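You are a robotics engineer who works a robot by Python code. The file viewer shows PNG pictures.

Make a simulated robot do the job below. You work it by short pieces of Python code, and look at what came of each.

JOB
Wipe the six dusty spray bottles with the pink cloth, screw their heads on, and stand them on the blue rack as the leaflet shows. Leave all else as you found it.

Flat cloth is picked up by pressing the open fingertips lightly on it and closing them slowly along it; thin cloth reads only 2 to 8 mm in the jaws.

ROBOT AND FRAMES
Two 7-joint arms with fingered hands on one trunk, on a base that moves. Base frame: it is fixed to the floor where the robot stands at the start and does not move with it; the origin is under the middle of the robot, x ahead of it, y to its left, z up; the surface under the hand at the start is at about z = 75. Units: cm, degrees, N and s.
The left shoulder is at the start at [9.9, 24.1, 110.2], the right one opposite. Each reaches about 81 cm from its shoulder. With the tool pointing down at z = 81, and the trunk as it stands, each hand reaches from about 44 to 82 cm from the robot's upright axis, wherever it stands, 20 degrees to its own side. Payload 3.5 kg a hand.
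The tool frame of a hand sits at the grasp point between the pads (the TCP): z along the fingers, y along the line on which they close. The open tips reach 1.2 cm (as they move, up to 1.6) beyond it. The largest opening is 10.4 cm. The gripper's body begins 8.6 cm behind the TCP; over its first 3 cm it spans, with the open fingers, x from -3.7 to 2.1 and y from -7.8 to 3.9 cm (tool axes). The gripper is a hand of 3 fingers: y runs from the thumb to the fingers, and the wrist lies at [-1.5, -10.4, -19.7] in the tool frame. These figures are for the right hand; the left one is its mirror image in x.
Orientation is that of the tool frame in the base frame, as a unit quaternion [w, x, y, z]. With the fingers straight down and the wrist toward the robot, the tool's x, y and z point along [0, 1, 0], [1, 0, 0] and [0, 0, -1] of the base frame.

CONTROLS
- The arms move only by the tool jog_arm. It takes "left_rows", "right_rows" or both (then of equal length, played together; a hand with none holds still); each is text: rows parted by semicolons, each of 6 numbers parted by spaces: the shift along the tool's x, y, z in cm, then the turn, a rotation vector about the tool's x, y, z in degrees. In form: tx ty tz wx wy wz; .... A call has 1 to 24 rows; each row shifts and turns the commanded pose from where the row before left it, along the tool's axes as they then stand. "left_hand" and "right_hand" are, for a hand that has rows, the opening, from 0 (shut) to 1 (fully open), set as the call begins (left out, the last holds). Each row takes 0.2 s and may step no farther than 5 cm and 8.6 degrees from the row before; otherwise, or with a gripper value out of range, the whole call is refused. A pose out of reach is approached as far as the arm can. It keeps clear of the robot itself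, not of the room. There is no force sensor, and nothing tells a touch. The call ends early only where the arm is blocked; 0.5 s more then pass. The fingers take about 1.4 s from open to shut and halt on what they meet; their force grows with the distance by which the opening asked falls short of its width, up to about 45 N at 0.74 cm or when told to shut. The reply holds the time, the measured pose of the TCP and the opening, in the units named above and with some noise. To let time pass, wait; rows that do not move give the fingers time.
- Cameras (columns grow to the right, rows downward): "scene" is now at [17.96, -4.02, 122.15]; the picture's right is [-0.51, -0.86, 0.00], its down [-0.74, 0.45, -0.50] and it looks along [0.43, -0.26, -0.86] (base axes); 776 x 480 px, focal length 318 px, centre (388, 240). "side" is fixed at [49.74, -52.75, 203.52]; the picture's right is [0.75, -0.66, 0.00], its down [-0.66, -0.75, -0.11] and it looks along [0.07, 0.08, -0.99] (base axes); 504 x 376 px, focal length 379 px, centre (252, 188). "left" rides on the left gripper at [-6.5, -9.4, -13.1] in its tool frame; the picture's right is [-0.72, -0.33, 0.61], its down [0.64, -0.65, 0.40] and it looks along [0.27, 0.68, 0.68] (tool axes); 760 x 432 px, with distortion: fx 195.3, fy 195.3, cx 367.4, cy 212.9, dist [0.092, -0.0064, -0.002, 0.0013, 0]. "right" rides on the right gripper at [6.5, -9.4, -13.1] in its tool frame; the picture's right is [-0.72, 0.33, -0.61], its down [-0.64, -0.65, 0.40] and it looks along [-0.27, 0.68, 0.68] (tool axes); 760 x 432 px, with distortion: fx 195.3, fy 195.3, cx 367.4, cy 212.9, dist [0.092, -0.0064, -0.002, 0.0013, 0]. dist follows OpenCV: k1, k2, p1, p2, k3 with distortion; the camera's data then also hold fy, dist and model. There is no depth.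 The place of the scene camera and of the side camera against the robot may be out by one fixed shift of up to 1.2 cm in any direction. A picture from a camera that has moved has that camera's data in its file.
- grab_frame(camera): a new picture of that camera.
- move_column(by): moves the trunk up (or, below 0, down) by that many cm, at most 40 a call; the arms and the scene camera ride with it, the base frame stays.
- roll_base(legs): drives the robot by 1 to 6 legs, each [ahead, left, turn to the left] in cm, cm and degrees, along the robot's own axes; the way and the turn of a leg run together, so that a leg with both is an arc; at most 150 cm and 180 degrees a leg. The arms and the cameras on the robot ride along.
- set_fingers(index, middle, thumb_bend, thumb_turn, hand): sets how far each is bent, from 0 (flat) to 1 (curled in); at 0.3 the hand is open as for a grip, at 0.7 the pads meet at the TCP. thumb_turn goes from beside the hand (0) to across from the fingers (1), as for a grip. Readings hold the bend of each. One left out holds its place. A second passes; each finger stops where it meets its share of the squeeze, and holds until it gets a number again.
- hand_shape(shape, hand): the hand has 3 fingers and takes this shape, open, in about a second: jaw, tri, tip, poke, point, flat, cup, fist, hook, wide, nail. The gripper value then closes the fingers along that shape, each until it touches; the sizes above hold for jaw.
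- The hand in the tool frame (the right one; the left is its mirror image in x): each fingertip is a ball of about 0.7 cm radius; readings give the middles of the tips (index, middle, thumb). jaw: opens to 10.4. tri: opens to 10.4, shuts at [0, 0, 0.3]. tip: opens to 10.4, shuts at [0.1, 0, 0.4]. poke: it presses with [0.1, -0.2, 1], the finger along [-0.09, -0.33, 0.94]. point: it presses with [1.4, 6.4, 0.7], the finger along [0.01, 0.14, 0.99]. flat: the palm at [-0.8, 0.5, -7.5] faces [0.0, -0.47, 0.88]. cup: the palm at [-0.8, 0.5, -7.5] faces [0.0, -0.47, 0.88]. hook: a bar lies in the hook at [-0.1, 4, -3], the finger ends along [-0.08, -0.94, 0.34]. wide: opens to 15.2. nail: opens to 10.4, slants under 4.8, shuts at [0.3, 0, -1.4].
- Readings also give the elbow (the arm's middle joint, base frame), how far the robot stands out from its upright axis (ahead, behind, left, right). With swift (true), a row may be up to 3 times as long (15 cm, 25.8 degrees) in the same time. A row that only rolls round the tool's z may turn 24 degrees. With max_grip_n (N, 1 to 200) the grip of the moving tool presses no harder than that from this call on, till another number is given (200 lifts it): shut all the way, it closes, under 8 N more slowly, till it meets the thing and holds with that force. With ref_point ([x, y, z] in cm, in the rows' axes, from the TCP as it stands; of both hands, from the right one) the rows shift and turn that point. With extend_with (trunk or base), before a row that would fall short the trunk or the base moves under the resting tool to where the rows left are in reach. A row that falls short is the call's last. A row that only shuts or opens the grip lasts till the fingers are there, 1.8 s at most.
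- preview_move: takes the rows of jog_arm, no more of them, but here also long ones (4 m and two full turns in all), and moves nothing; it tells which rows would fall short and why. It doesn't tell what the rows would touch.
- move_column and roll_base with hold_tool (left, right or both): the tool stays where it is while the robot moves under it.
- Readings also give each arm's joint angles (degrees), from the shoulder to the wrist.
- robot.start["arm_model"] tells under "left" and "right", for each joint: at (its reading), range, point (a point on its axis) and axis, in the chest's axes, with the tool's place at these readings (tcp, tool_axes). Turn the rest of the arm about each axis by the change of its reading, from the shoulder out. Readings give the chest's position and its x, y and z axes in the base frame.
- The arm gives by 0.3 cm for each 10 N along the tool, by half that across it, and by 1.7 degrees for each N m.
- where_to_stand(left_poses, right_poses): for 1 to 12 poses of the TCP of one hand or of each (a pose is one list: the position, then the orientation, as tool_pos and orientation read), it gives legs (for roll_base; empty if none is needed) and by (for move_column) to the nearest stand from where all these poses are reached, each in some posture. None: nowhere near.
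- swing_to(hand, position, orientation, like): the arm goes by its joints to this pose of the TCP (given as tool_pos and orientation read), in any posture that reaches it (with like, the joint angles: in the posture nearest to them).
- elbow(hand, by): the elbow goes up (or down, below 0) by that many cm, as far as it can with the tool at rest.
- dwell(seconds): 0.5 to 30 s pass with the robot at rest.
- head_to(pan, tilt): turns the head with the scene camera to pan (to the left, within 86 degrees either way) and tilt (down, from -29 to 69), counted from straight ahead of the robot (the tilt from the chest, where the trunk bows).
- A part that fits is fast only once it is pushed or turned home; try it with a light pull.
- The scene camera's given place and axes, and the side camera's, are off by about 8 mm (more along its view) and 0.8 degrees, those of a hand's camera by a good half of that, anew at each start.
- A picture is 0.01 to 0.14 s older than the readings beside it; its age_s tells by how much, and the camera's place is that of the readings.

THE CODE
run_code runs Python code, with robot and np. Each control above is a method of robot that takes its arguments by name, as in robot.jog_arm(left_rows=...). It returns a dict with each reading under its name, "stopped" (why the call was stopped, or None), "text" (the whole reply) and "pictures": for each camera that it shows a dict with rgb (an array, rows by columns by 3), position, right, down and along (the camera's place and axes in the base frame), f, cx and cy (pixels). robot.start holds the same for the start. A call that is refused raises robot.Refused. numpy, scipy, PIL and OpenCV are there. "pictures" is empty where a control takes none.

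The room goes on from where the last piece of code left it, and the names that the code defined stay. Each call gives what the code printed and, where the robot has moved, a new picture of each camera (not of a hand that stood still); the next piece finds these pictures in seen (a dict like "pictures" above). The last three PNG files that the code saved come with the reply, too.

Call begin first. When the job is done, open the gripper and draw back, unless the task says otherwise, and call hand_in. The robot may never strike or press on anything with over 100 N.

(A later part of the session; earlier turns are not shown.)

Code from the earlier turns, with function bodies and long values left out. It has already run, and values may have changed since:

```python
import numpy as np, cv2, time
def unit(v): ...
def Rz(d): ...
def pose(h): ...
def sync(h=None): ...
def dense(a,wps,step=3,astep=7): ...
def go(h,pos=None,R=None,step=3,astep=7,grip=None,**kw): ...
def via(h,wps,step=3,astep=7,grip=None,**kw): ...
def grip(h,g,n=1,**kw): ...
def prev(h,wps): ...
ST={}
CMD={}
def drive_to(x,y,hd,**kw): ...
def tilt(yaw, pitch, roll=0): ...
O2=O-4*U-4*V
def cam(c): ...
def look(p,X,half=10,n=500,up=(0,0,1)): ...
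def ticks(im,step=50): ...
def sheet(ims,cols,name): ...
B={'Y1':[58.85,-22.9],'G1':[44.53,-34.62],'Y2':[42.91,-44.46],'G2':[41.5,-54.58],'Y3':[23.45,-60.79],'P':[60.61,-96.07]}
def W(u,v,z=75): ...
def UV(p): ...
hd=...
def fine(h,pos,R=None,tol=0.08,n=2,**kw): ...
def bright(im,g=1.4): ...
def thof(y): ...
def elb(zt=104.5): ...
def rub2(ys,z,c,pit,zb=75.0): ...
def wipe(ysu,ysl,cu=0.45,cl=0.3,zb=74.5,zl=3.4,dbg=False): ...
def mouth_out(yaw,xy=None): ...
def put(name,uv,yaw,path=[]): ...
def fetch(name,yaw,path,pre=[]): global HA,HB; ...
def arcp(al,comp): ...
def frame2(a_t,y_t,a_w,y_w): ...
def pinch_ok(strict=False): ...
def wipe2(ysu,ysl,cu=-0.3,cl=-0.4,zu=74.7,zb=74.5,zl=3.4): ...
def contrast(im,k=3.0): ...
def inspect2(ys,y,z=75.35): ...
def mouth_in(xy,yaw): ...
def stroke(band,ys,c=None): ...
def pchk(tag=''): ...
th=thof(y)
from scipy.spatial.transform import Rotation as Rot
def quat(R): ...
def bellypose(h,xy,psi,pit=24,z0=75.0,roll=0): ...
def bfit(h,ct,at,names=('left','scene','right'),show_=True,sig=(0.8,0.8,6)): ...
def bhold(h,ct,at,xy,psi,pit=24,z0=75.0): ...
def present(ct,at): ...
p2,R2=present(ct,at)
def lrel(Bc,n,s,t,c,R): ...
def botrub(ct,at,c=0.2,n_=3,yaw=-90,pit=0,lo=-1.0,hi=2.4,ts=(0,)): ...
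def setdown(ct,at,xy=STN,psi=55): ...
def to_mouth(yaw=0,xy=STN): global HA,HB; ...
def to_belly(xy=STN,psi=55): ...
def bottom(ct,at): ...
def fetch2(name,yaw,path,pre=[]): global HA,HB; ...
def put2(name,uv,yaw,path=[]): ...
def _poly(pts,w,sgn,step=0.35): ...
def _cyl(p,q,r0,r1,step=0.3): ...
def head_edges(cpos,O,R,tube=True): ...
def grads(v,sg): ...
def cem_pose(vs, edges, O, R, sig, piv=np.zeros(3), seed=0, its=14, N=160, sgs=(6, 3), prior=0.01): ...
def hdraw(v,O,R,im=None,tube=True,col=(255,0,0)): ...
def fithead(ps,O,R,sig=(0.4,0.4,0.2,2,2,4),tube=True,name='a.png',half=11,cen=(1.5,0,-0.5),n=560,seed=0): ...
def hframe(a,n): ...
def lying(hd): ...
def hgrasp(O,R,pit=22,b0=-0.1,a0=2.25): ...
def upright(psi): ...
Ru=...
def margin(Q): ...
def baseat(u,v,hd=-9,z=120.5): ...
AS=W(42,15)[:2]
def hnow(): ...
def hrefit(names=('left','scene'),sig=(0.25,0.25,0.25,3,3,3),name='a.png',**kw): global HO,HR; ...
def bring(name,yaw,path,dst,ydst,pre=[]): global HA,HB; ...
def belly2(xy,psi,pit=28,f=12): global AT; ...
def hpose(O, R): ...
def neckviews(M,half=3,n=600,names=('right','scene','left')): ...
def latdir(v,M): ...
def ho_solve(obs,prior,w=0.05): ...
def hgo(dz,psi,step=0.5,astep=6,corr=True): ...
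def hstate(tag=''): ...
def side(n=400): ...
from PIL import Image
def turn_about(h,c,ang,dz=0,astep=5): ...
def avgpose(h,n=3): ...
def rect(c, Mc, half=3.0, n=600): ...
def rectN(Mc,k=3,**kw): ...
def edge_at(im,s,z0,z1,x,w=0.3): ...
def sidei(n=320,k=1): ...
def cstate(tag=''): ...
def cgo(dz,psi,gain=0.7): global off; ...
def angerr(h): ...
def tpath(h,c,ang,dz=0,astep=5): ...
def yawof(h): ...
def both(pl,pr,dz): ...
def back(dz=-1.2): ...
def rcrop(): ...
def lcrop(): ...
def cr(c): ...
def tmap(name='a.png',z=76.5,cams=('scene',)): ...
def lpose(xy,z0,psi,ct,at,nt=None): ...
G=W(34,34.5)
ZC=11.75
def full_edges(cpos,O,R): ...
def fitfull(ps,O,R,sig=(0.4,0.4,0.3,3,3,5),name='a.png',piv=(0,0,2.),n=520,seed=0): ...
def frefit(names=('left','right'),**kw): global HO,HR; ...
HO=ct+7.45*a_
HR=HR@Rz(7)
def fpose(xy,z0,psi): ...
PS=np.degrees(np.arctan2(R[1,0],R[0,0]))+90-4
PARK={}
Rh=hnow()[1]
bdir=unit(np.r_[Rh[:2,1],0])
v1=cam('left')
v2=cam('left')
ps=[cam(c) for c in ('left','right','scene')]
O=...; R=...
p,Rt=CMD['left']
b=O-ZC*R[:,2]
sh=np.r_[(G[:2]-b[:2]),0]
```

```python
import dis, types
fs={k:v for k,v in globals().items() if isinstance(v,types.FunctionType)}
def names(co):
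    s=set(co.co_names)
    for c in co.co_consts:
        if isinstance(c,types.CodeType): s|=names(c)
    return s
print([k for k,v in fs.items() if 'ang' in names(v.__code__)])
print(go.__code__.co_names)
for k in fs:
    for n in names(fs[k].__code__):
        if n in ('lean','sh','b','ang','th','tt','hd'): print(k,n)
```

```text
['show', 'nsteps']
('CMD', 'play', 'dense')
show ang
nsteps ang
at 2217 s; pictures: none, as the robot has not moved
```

```python
for k in ('show','nsteps'):
    print(k,[ (i.opname,i.argrepr) for i in dis.get_instructions(fs[k]) if i.opname.startswith(('LOAD','CALL','BINARY'))])
```

```text
show [('LOAD_GLOBAL', 'isinstance + NULL'), ('LOAD_FAST', 'hs'), ('LOAD_GLOBAL', 'str'), ('CALL', ''), ('LOAD_FAST', 'hs'), ('LOAD_FAST', 'hs'), ('LOAD_GLOBAL', 'pose + NULL'), ('LOAD_FAST', 'h'), ('CALL', ''), ('LOAD_GLOBAL', 'CMD'), ('LOAD_FAST', 'h'), ('BINARY_SUBSCR', ''), ('LOAD_GLOBAL', 'print + NULL'), ('LOAD_FAST', 'h'), ('LOAD_CONST', "'pos'"), ('LOAD_FAST', 'p'), ('LOAD_CONST', "'err'"), ('LOAD_FAST_LOAD_FAST', 'p, c'), ('BINARY_OP', '-'), ('LOAD_CONST', "'aerr %.1f'"), ('LOAD_GLOBAL', 'ang + NULL'), ('LOAD_FAST_LOAD_FAST', 'R, C'), ('CALL', ''), ('BINARY_OP', '%'), ('LOAD_CONST', "'z'"), ('LOAD_FAST', 'R'), ('LOAD_CONST', 'None'), ('LOAD_CONST', 'None'), ('LOAD_CONST', '2'), ('BINARY_SUBSCR', ''), ('LOAD_CONST', "'y'"), ('LOAD_FAST', 'R'), ('LOAD_CONST', 'None'), ('LOAD_CONST', 'None'), ('LOAD_CONST', '1'), ('BINARY_SUBSCR', ''), ('LOAD_CONST', "'gap'"), ('LOAD_GLOBAL', 'ST'), ('LOAD_FAST', 'h'), ('LOAD_CONST', "'_finger_gap'"), ('BINARY_OP', '+'), ('BINARY_SUBSCR', ''), ('LOAD_CONST', "'q'"), ('LOAD_GLOBAL', 'np'), ('LOAD_ATTR', 'round'), ('LOAD_GLOBAL', 'ST'), ('LOAD_FAST', 'h'), ('LOAD_CONST', "'_joint angles'"), ('BINARY_OP', '+'), ('BINARY_SUBSCR',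 ''), ('CALL', ''), ('LOAD_CONST', "'elb'"), ('LOAD_GLOBAL', 'np'), ('LOAD_ATTR', 'round'), ('LOAD_GLOBAL', 'ST'), ('LOAD_FAST', 'h'), ('LOAD_CONST', "'_elbow'"), ('BINARY_OP', '+'), ('BINARY_SUBSCR', ''), ('CALL', ''), ('CALL', ''), ('LOAD_GLOBAL', 'print + NULL'), ('LOAD_CONST', "' t'"), ('LOAD_GLOBAL', 'ST'), ('LOAD_CONST', "'time'"), ('BINARY_SUBSCR', ''), ('LOAD_CONST', "'base'"), ('LOAD_GLOBAL', 'ST'), ('LOAD_CONST', "'robot x, y, heading'"), ('BINARY_SUBSCR', ''), ('LOAD_CONST', "'chest'"), ('LOAD_GLOBAL', 'ST'), ('LOAD_CONST', "'chest position'"), ('BINARY_SUBSCR', ''), ('LOAD_CONST', "'stopped'"), ('LOAD_GLOBAL', 'ST'), ('LOAD_CONST', "'stopped'"), ('BINARY_SUBSCR', ''), ('CALL', '')]
nsteps [('LOAD_GLOBAL', 'max + NULL'), ('LOAD_CONST', '1'), ('LOAD_GLOBAL', 'int + NULL'), ('LOAD_GLOBAL', 'np'), ('LOAD_ATTR', 'ceil'), ('LOAD_GLOBAL', 'np'), ('LOAD_ATTR', 'linalg'), ('LOAD_ATTR', 'norm + NULL|self'), ('LOAD_FAST', 'b'), ('LOAD_CONST', '0'), ('BINARY_SUBSCR', ''), ('LOAD_FAST', 'a'), ('LOAD_CONST', '0'), ('BINARY_SUBSCR', ''), ('BINARY_OP', '-'), ('CALL', ''), ('LOAD_FAST', 'step'), ('BINARY_OP', '/'), ('LOAD_CONST', '1e-06'), ('BINARY_OP', '-'), ('CALL', ''), ('CALL', ''), ('LOAD_GLOBAL', 'int + NULL'), ('LOAD_GLOBAL', 'np'), ('LOAD_ATTR', 'ceil'), ('LOAD_GLOBAL', 'ang + NULL'), ('LOAD_FAST', 'a'), ('LOAD_CONST', '1'), ('BINARY_SUBSCR', ''), ('LOAD_FAST', 'b'), ('LOAD_CONST', '1'), ('BINARY_SUBSCR', ''), ('CALL', ''), ('LOAD_FAST', 'astep'), ('BINARY_OP', '/'), ('LOAD_CONST', '1e-06'), ('BINARY_OP', '-'), ('CALL', ''), ('CALL', ''), ('CALL', '')]
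at 2217 s; pictures: none, as the robot has not moved
```

```python
def ang(Ra,Rb): return np.degrees(np.linalg.norm(Rot.from_matrix(Ra.T@Rb).as_rotvec()))
FS={k:v for k,v in globals().items() if isinstance(v,types.FunctionType)}
sync('left'); p,Rt=CMD['left']
b=O-ZC*R[:,2]
shf=np.r_[(G[:2]-b[:2]),0]
go('left',p+shf+[0,0,-0.5],step=1.0)
O1,R1=fitfull([cam(c) for c in ('left','right')],O+shf+[0,0,-0.5],R,sig=(0.4,0.4,0.3,3,3,5),name='b.png')
p,Rt=pose('left'); tt=p+Rt@np.array(ST['left_fingertips'][2]); th=R1.T@(tt-O1); print(th)
b=O1-ZC*R1[:,2]; hd=np.degrees(np.arctan2(R1[1,0],R1[0,0])); Ru=Rz(hd); Ou=np.r_[b[:2],75+ZC]
sync('left'); p0=CMD['left'][0].copy()
go('left',p0+[0,0,-(b[2]-75-0.6)],step=0.4)
go('left',p0+(Ou+Ru@th-tt)+[0,0,-0.1],step=0.35)
O2,R2=fitfull([cam(c) for c in ('left','right')],Ou,Ru,sig=(0.5,0.5,0.2,3,3,5))
p,Rt=pose('left'); print([R2.T@(p+Rt@np.array(t)-O2) for t in ST['left_fingertips']])
```

```text
base [60.62 -7.44 76.46] [34.18 34.72] tilt [ 1.4 11.1] nozzle hd -86 score 0.559
[1.95 0.95 2.47]
base [60.59 -7.6  75.23] [34.35 34.72] tilt [-0.2  1.4] nozzle hd -87 score 0.500
[array([-3.67,  3.49,  2.11]), array([-3.73,  2.99,  0.52]), array([2.09, 0.98, 2.1 ])]
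at 2224 s; pictures: scene, left, side, b.png, a.png
```

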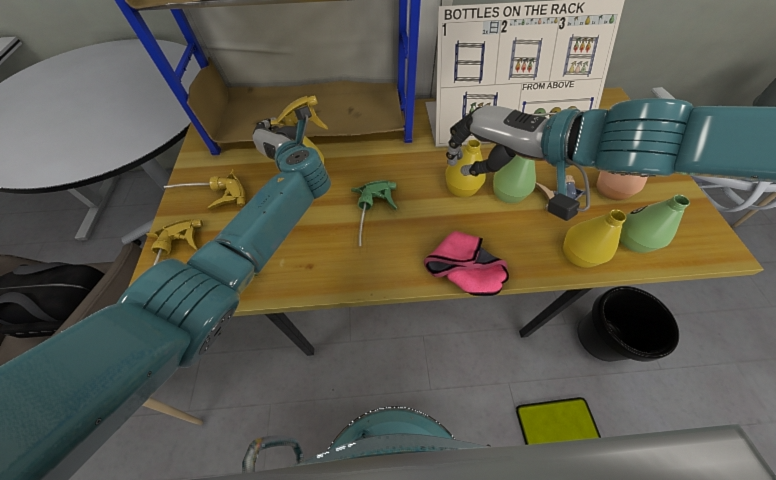

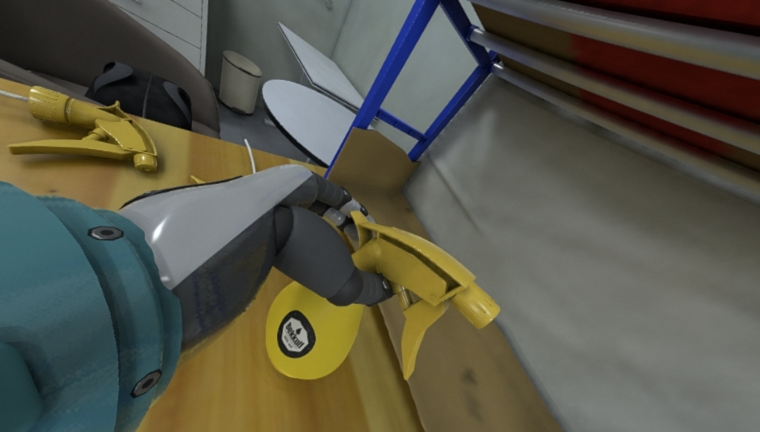

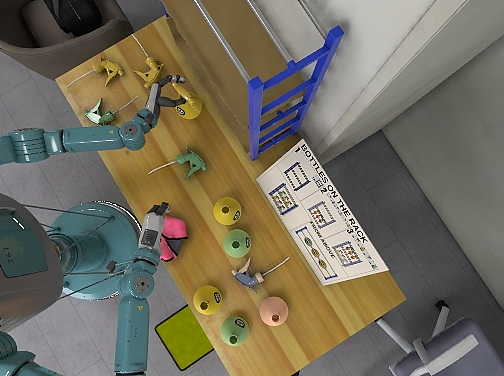

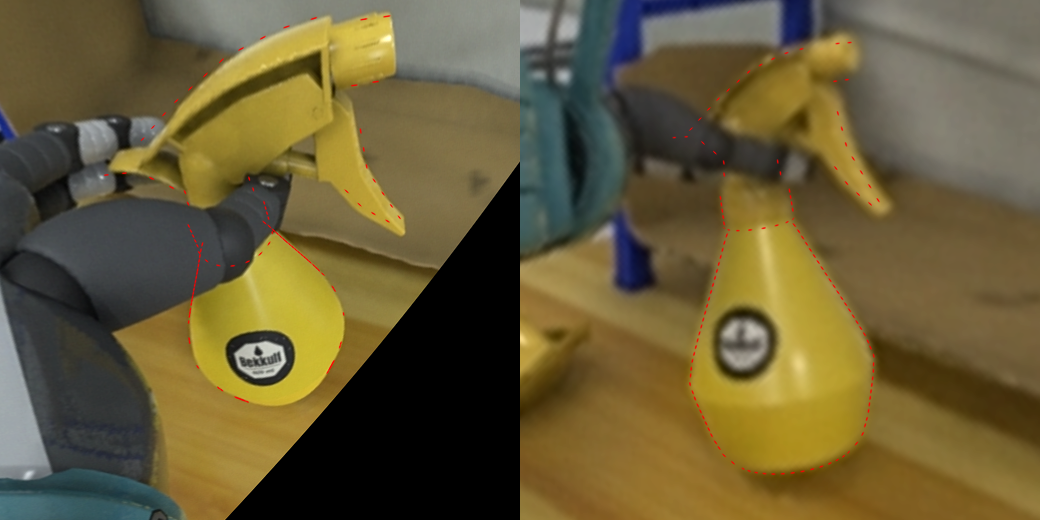

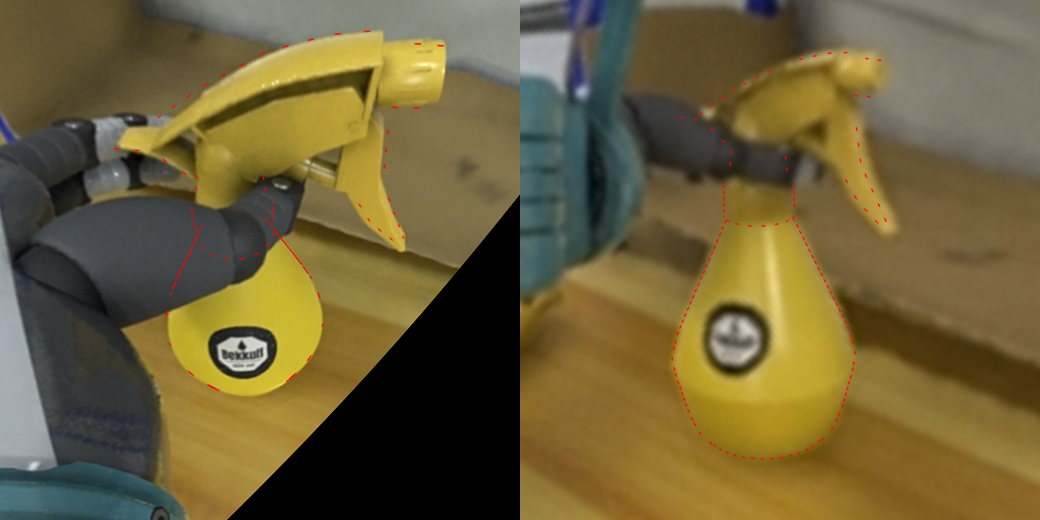

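```python
Rb=Rz(-87)
go('left',CMD['left'][0]+Rb@np.array([0.9,0,-0.6]),step=0.3)
O3,R3=fitfull([cam(c) for c in ('left','right')],O2,R2,sig=(0.5,0.5,0.2,2,2,4),name='b.png')
p,Rt=pose('left'); t3=[R3.T@(p+Rt@np.array(t)-O3) for t in ST['left_fingertips']]; print(t3)
if np.linalg.norm(O3-O2)<0.5:
    go('left',CMD['left'][0]+Rb@np.array([0,-2,0]),step=0.5)
    O4,R4=fitfull([cam(c) for c in ('left','right')],O3,R3,sig=(0.7,0.7,0.2,2,2,4))
```

```text
base [60.61 -7.6  75.06] [34.34 34.74] tilt [-1.  -0.7] nozzle hd -86 score 0.474
[array([-3.11,  3.81,  1.34]), array([-3.12,  3.28, -0.24]), array([2.49, 1.2 , 1.67])]
base [60.49 -7.62 75.13] [34.37 34.63] tilt [-0.3 -0.2] nozzle hd -91 score 0.489
at 2226 s; pictures: scene, left, side, b.png, a.png
```

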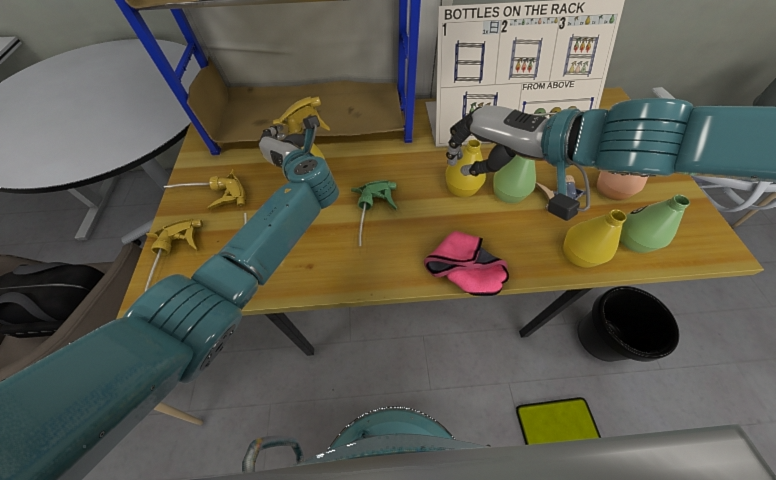

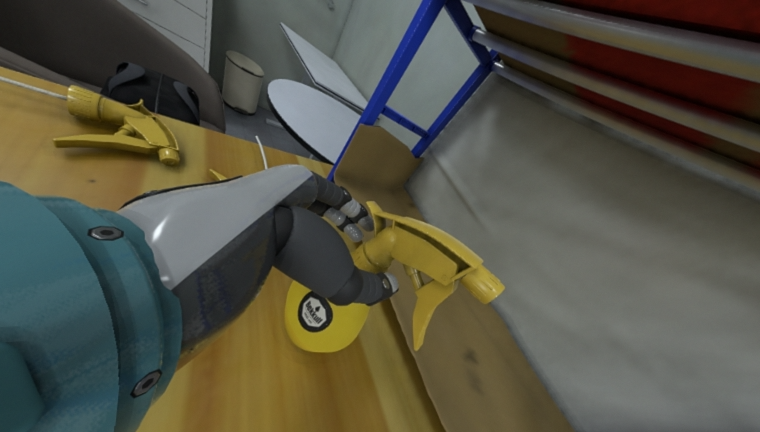

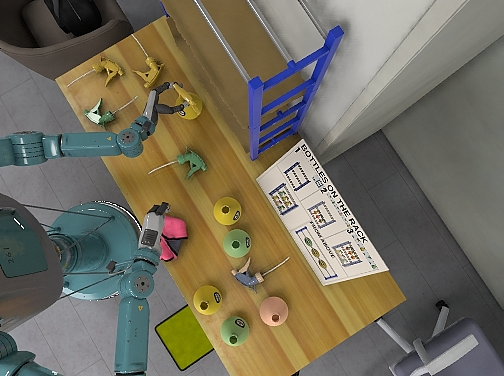

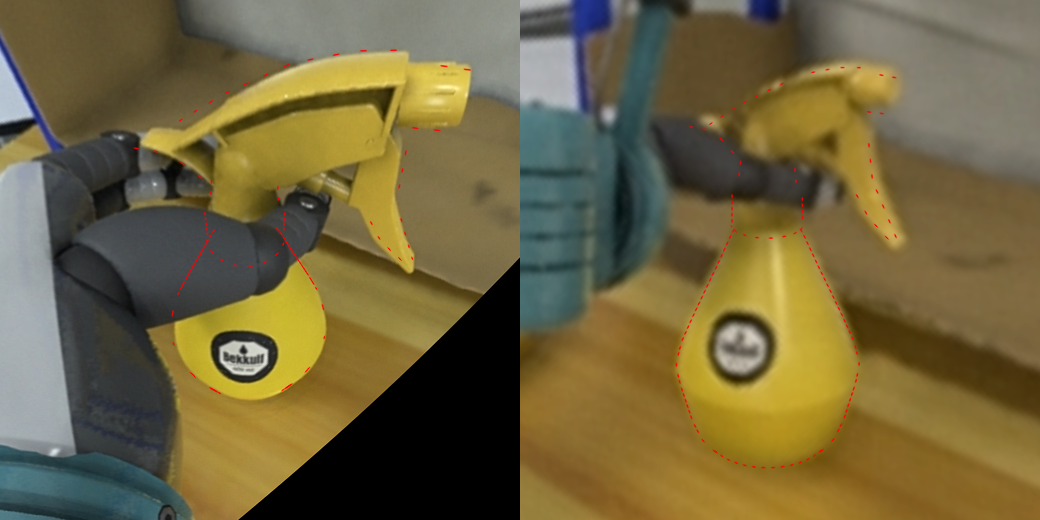

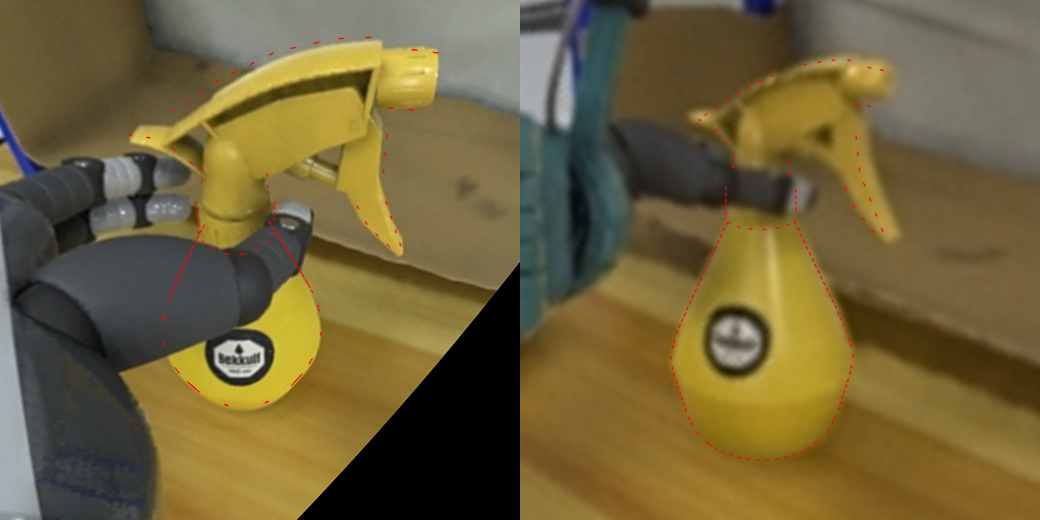

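```python
PARK['Y1']=(np.r_[(O4-ZC*R4[:,2])[:2],75+ZC],Rz(-91))
go('left',CMD['left'][0]+Rb@np.array([0,-4,0]),step=1.0)
go('left',CMD['left'][0]+Rb@np.array([0,-6,4]),step=2.5)
O0=W(11.2,31.4,76.68); R0=lying(-99)
pg,Rg=hgrasp(O0,R0)
print(UV(pg),pg,Rg)
sync('left')
pth=dense(CMD['left'],(pg+[0,0,12],Rg),3,8) if False else None
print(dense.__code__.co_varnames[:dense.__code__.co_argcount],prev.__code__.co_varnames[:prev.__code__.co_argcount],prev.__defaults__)
print(prev('left',[(pg+[0,0,12],Rg),(pg,Rg)]))
```

```text
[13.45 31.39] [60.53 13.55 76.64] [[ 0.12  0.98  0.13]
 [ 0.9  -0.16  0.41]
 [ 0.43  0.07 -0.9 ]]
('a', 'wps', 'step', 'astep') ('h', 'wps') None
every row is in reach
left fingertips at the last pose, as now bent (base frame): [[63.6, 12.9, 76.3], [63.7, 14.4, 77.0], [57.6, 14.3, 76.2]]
at 2228 s; pictures: scene, left, side
```

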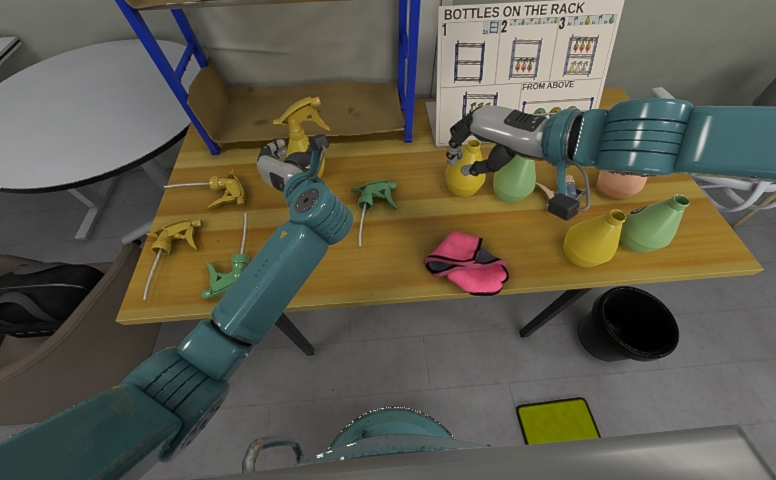

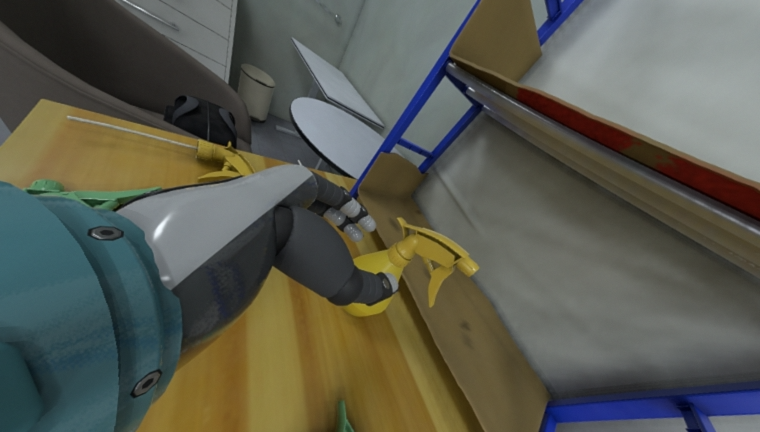

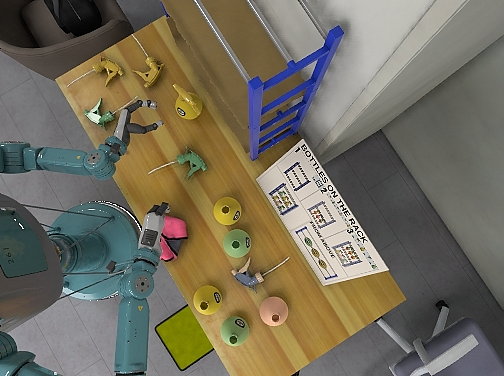

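```python
S0=cam('scene')
via('left',[(pg+[-4,0,14],Rg)],step=3,astep=8,grip=0.44)
va=cam('left')
go('left',pg+[0,0,6],Rg,step=2.5)
vb=cam('left')
O,R=fithead([va,vb,S0],O0,R0,sig=(0.7,0.7,0.15,2,2,5),name=None)
O,R=fithead([va,vb,S0],O,R,sig=(0.3,0.3,0.15,1.5,1.5,2),seed=1)
print(UV(O),np.degrees(np.arctan2(R[1,2],R[0,2])))
```

```text
head [61.23 15.16 76.56] a [-0.13 -0.99 -0.09] n [-0.99  0.13 -0.07] score 0.630
head [61.27 15.18 76.51] a [-0.13 -0.99 -0.09] n [-0.99  0.13 -0.07] score 0.638
[11.73 31.87] -97.32524945298096
at 2233 s; pictures: scene, left, side, a.png
```

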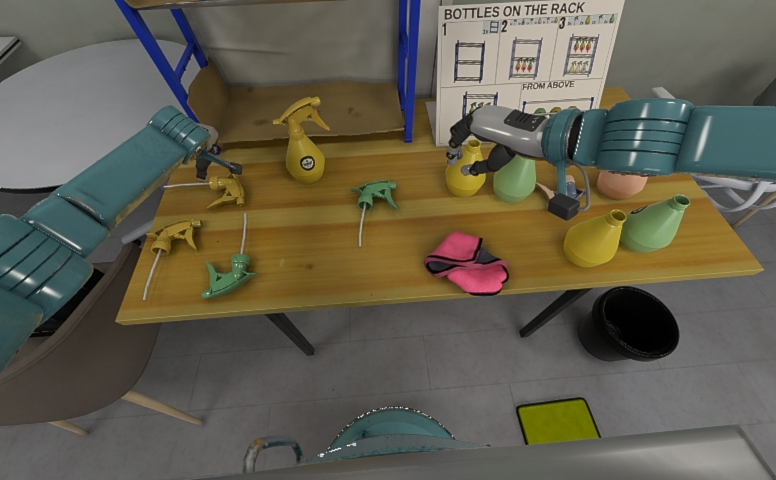

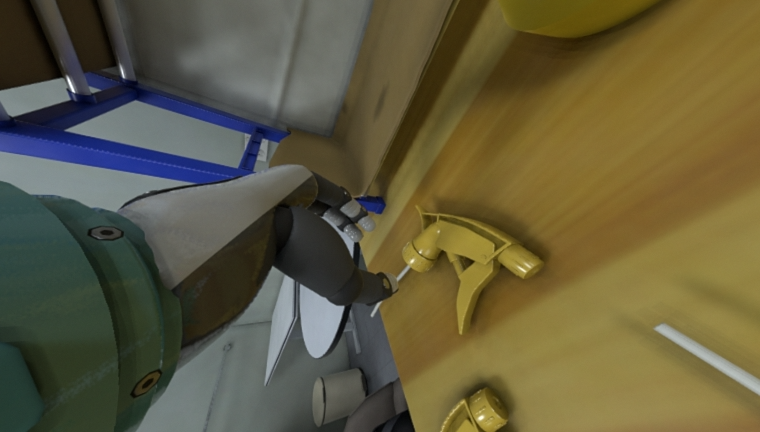

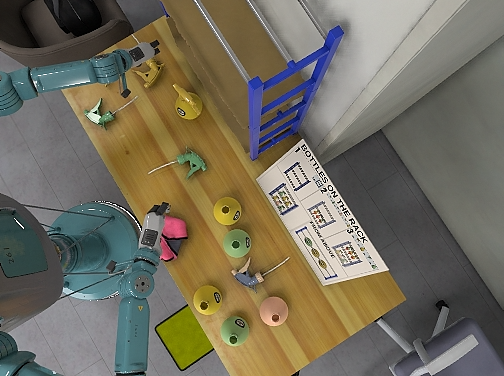

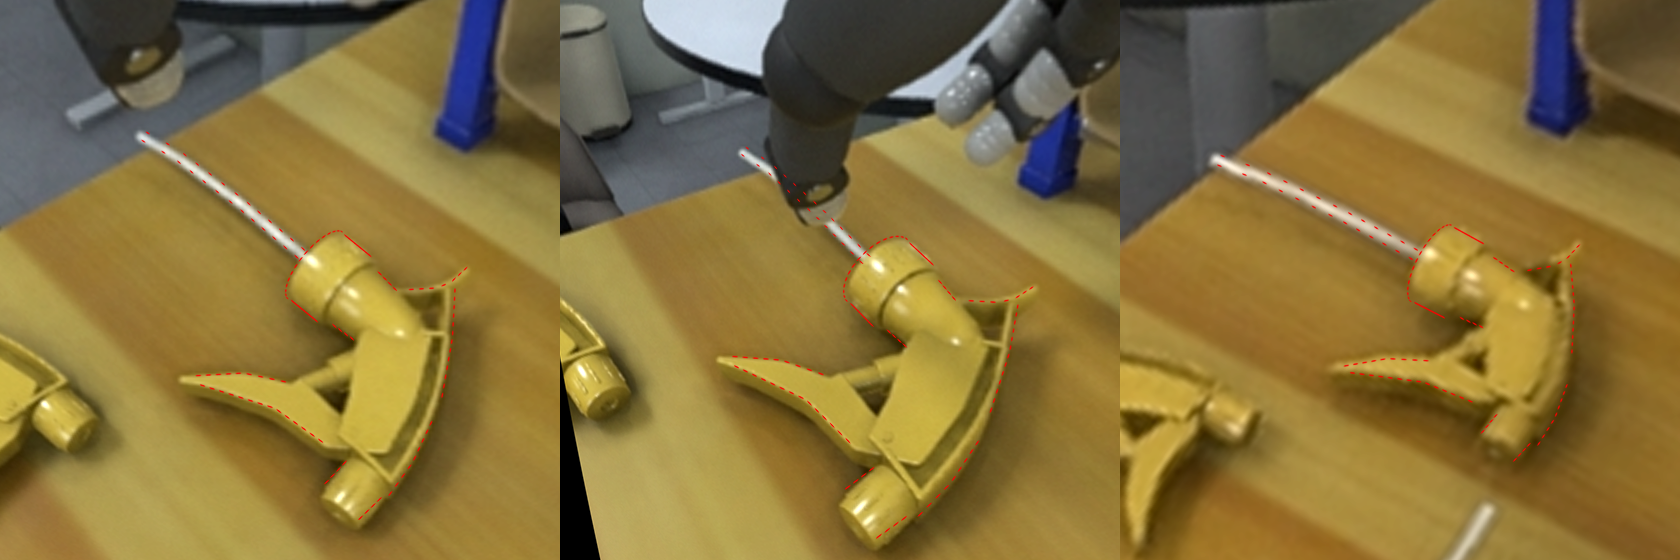

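```python
def hpick(O,R):
    global HO,HR
    O=O.copy(); O[2]=76.68
    pg,Rg=hgrasp(O,R); sync('left')
    fine('left',pg+[0,0,3],Rg,step=1.5,tol=0.1,n=1)
    fine('left',pg,Rg,step=0.7,tol=0.12,n=1)
    print('err',pose('left')[0]-pg)
    v=cam('left')
    p,Rt=pose('left'); HO=Rt.T@(O-p); HR=Rt.T@R
    grip('left',0.0,max_grip_n=15); print('gap',ST['left_finger_gap'],ST['left_fingertips'],HO,HR[:,2])
    go('left',CMD['left'][0]+[0,0,1.5],step=0.5); go('left',CMD['left'][0]+[0,0,5],step=2)
    print('gap',ST['left_finger_gap'])
    return v
v=hpick(O,R)
O1,R1=fithead([cam('left'),cam('scene')],*hnow(),sig=(0.3,0.3,0.3,3,3,3))
p,Rt=pose('left'); print(Rt.T@(O1-p),Rt.T@R1)
```

```text
NOTE ['left hand out of reach, approached as far as the arm can: row 1 (row 1: the arm is stretched; short by 0.4 cm and 0.0 degrees)']
STOPPED None
Traceback (most recent call last):
  File "code216", line 14, in <module>
    v=hpick(O,R)
  File "code216", line 6, in hpick
    fine('left',pg,Rg,step=0.7,tol=0.12,n=1)
    ~~~~^^^^^^^^^^^^^^^^^^^^^^^^^^^^^^^^^^^^
  File "code26", line 9, in fine
    ok=go(h,CMD[h][0]-0.8*e)
  File "code35", line 18, in play
    raise Halt('move ended short')
Halt: move ended short
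at 2239 s; pictures: scene, left, side
```

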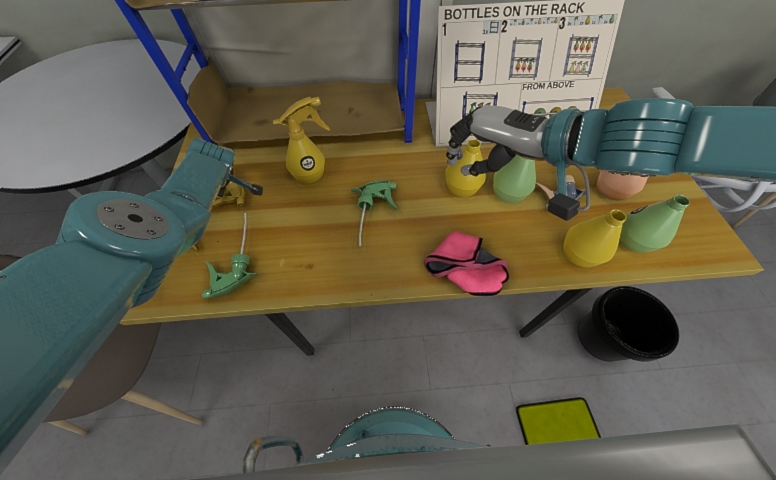

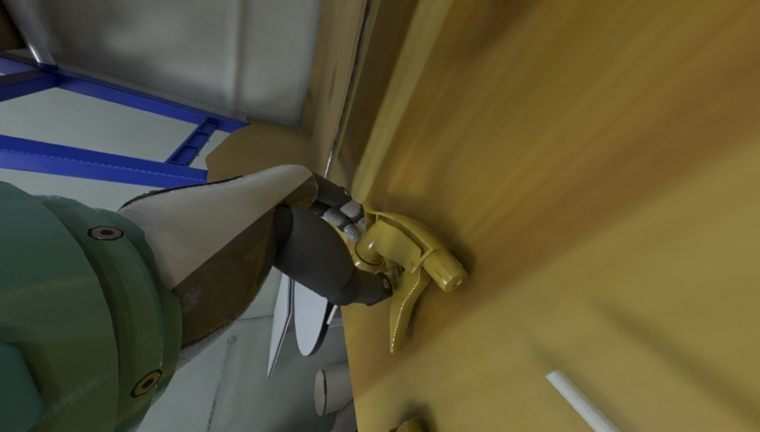

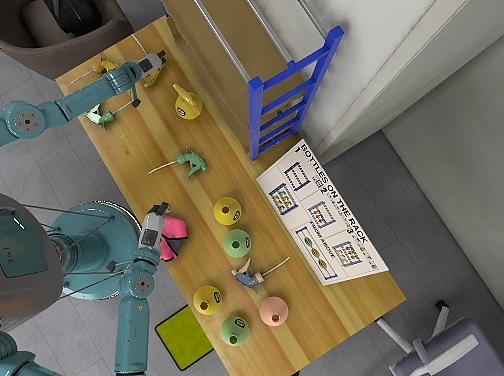

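```python
Oq=O.copy(); Oq[2]=76.68; pg,Rg=hgrasp(Oq,R); print(pose('left')[0]-pg,ST['left_joint angles'])
go('left',CMD['left'][0]+[0,0,4],step=1.5)
bq=W(48,-31); drive_to(bq[0],bq[1],-8.9,hold_tool='both')
print(ST['left_joint angles'],pose('left')[0]-pg)
O,R=fithead([cam('left'),va,vb],O,R,sig=(0.3,0.3,0.1,1,1,2),seed=1,name='b.png')
v=hpick(O,R)
O1,R1=fithead([cam('left'),cam('scene')],*hnow(),sig=(0.3,0.3,0.3,3,3,3))
p,Rt=pose('left'); print(Rt.T@(O1-p),Rt.T@R1)
```

```text
[-0.13 -0.06  0.03] [65.9, -1.7, 49.5, 14.2, -81.8, -26.4, 9.7]
base [-7.52, -10.92, -8.9] None
[48.7, -21.9, 45.0, 68.8, -43.8, -41.8, -35.2] [-0.15  0.05  4.03]
head [61.3  15.23 76.45] a [-0.13 -0.99 -0.09] n [-0.99  0.13 -0.06] score 0.605
err [-0.01 -0.08 -0.05]
gap 2.59 [[-0.62, 1.4, 0.43], [1.08, 2.1, 0.44], [0.02, -2.47, 0.3]] [ 2.14 -0.01  0.93] [-0.93  0.   -0.38]
gap 2.12
head [61.08 15.45 83.  ] a [-0.19 -0.98 -0.12] n [-0.98  0.19 -0.06] score 0.335
[ 2.06 -0.4   0.99] [[ 0.06 -0.36 -0.93]
 [-1.   -0.01 -0.06]
 [ 0.02  0.93 -0.36]]
at 2248 s; pictures: scene, left, side, b.png, a.png
```

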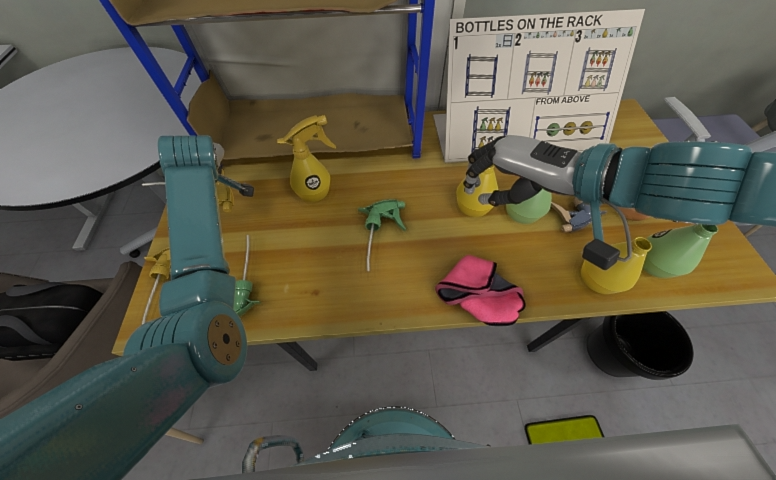

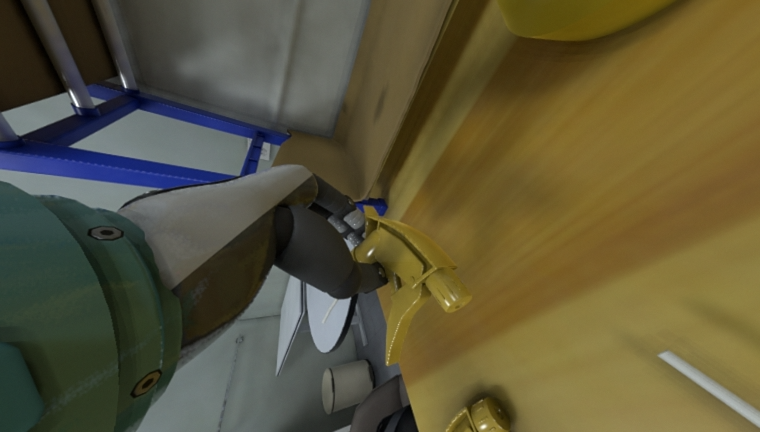

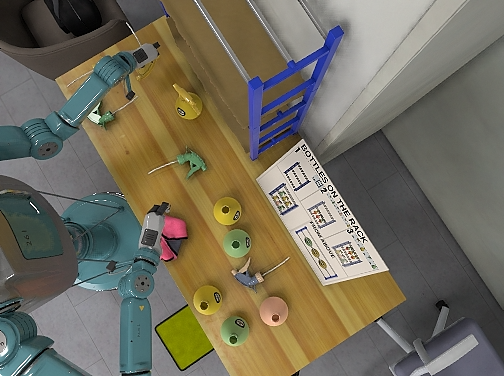

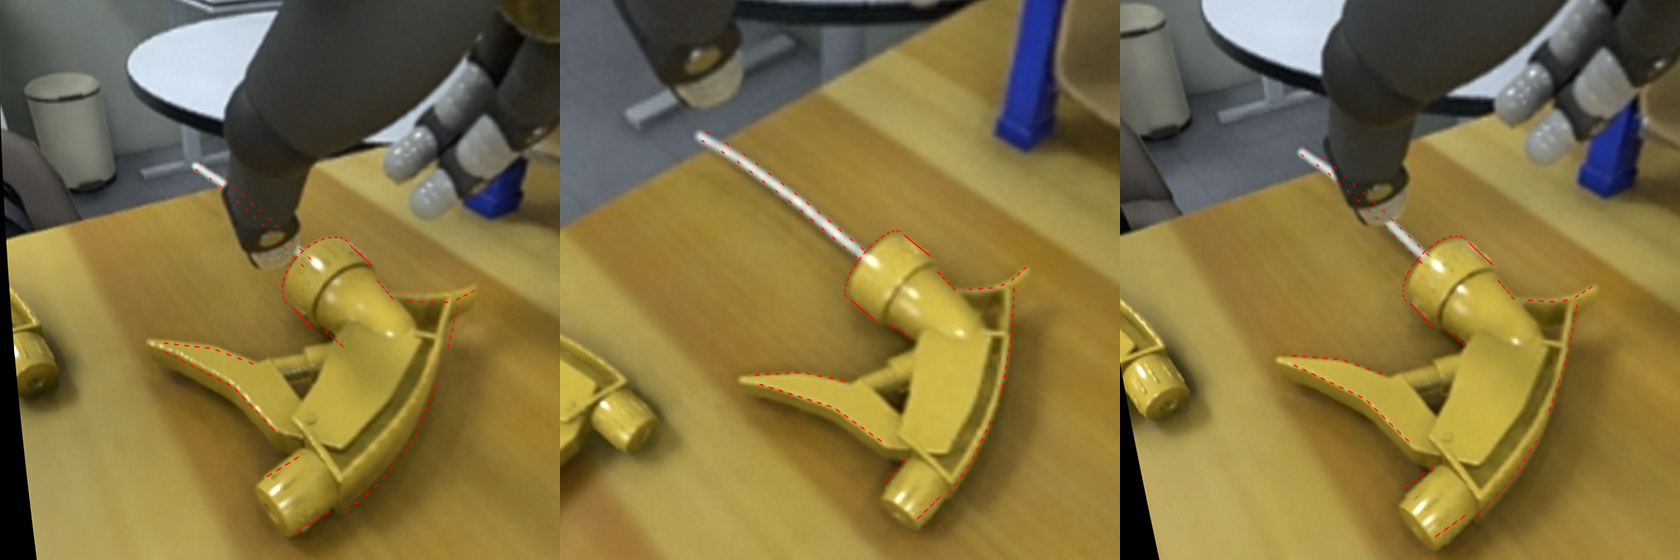

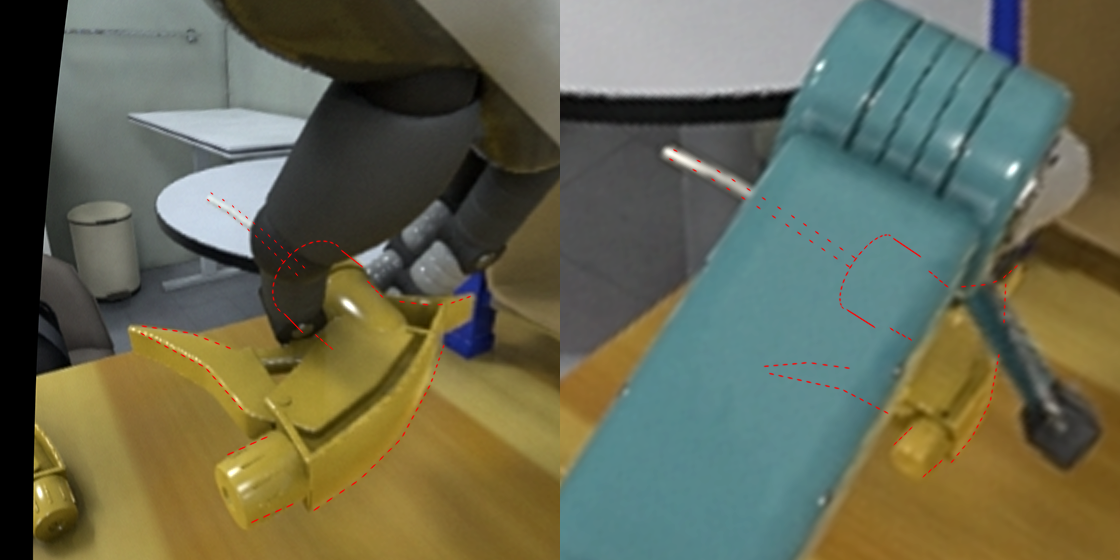

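```python
HO=Rt.T@(O1-p); HR=Rt.T@R1; HOb,HRb=HO.copy(),HR.copy()
print(B,ST['right_shape'],ST['right_joint angles'])
bring('Y2',25,[(71.6,27.1,25,80.7),(60,19,35,80.7),(48,15,45,80.7)],AS,45)
print(ST['right_joint angles'])
```

```text
{'Y1': [np.float64(40.02156176196318), np.float64(-12.014970156806362)], 'G1': [np.float64(24.091002718146456), np.float64(-73.84276398798542)], 'Y2': [np.float64(47.271788629327105), np.float64(-43.23293557233192)], 'G2': [np.float64(42.713449975874525), np.float64(-53.382383004012105)], 'Y3': [np.float64(23.782338075616067), np.float64(-60.67250976723468)], 'P': [np.float64(37.52639532658401), np.float64(-77.41329400168233)]} jaw [91.4, 72.9, -104.5, 134.2, 27.1, -23.5, 54.5]
located [ 47.27 -43.26] [71.64 27.08] moved [ 0.   -0.03] views [array([-0.07,  0.08]), array([ 0.02, -0.01])]
in: thumb [ 0.09  0.12 -1.23] gap 0.49 [[0.63, 0.36, 0.16], [-1.12, 0.53, 0.18], [-0.06, -0.74, 0.02]]
located [ 40.74 -11.23] [41.   15.67] moved [0.82 0.88] views [array([-0.13, -0.01]), array([ 0.14, -0.01])]
[105.4, 10.3, -113.0, 94.7, 70.4, -38.7, 44.1]
at 2263 s; pictures: scene, right, side, b.png
```

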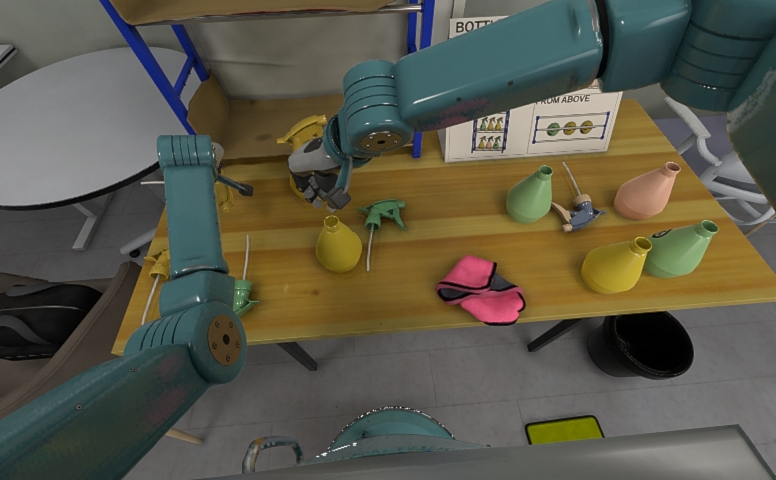

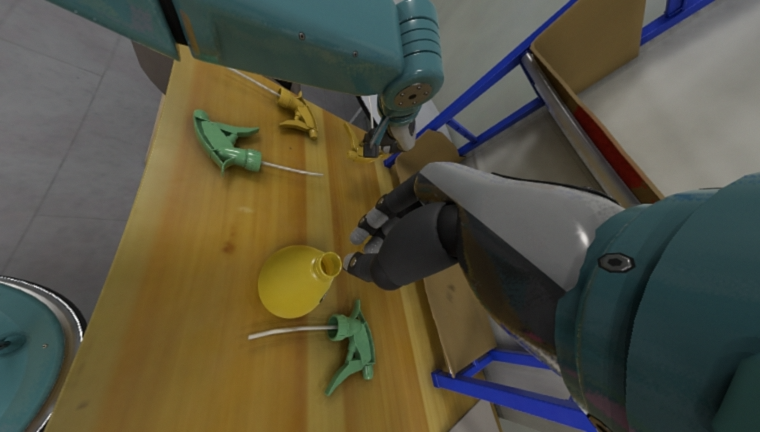

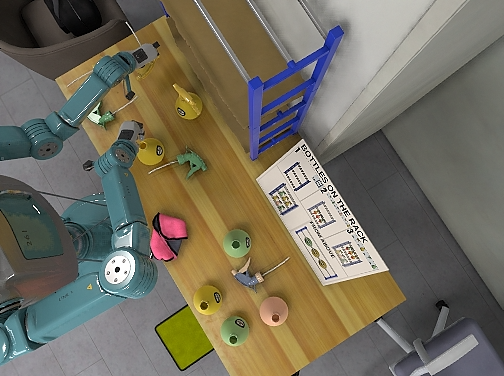

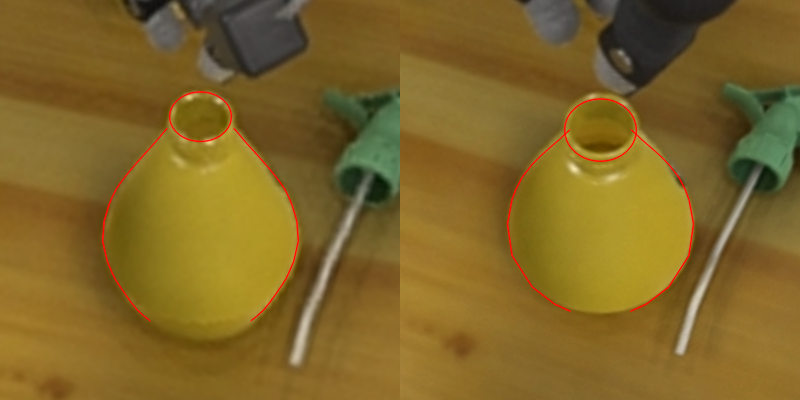

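```python
sync()
go('left',CMD['left'][0]+[-3,0,10],step=3)
via('right',[(W(54,16,97),tilt(50,25))],astep=8); elb()
bq=W(50,-38); drive_to(bq[0],bq[1],-8.7)
print(ST['right_joint angles'],ST['left_joint angles'])
xy=belly2(np.array(B['Y2']),70)
print(ST['right_joint angles'])
```

```text
elbow 119.59 -> 104.45 [ 50.  44. -51. 118.  63. -44.  -1.]
base [-13.91, -12.11, -8.3] None
[49.8, 44.2, -50.9, 117.5, 62.9, -43.4, -0.9] [41.1, 8.8, -5.9, 92.1, -14.5, -84.1, -7.6]
located [ 40.59 -11.41] [41.2  15.55] moved [-0.15 -0.18] views [array([0.02, 0.08]), array([-0.04, -0.07])]
belly 8.44 [[0.7, 4.74, 0.47], [-1.08, 4.87, 0.42], [-0.01, -4.88, 0.33]]
[24.3, -0.5, -37.6, 71.5, 17.8, -17.5, 63.8]
at 2277 s; pictures: scene, right, left, side, b.png
```

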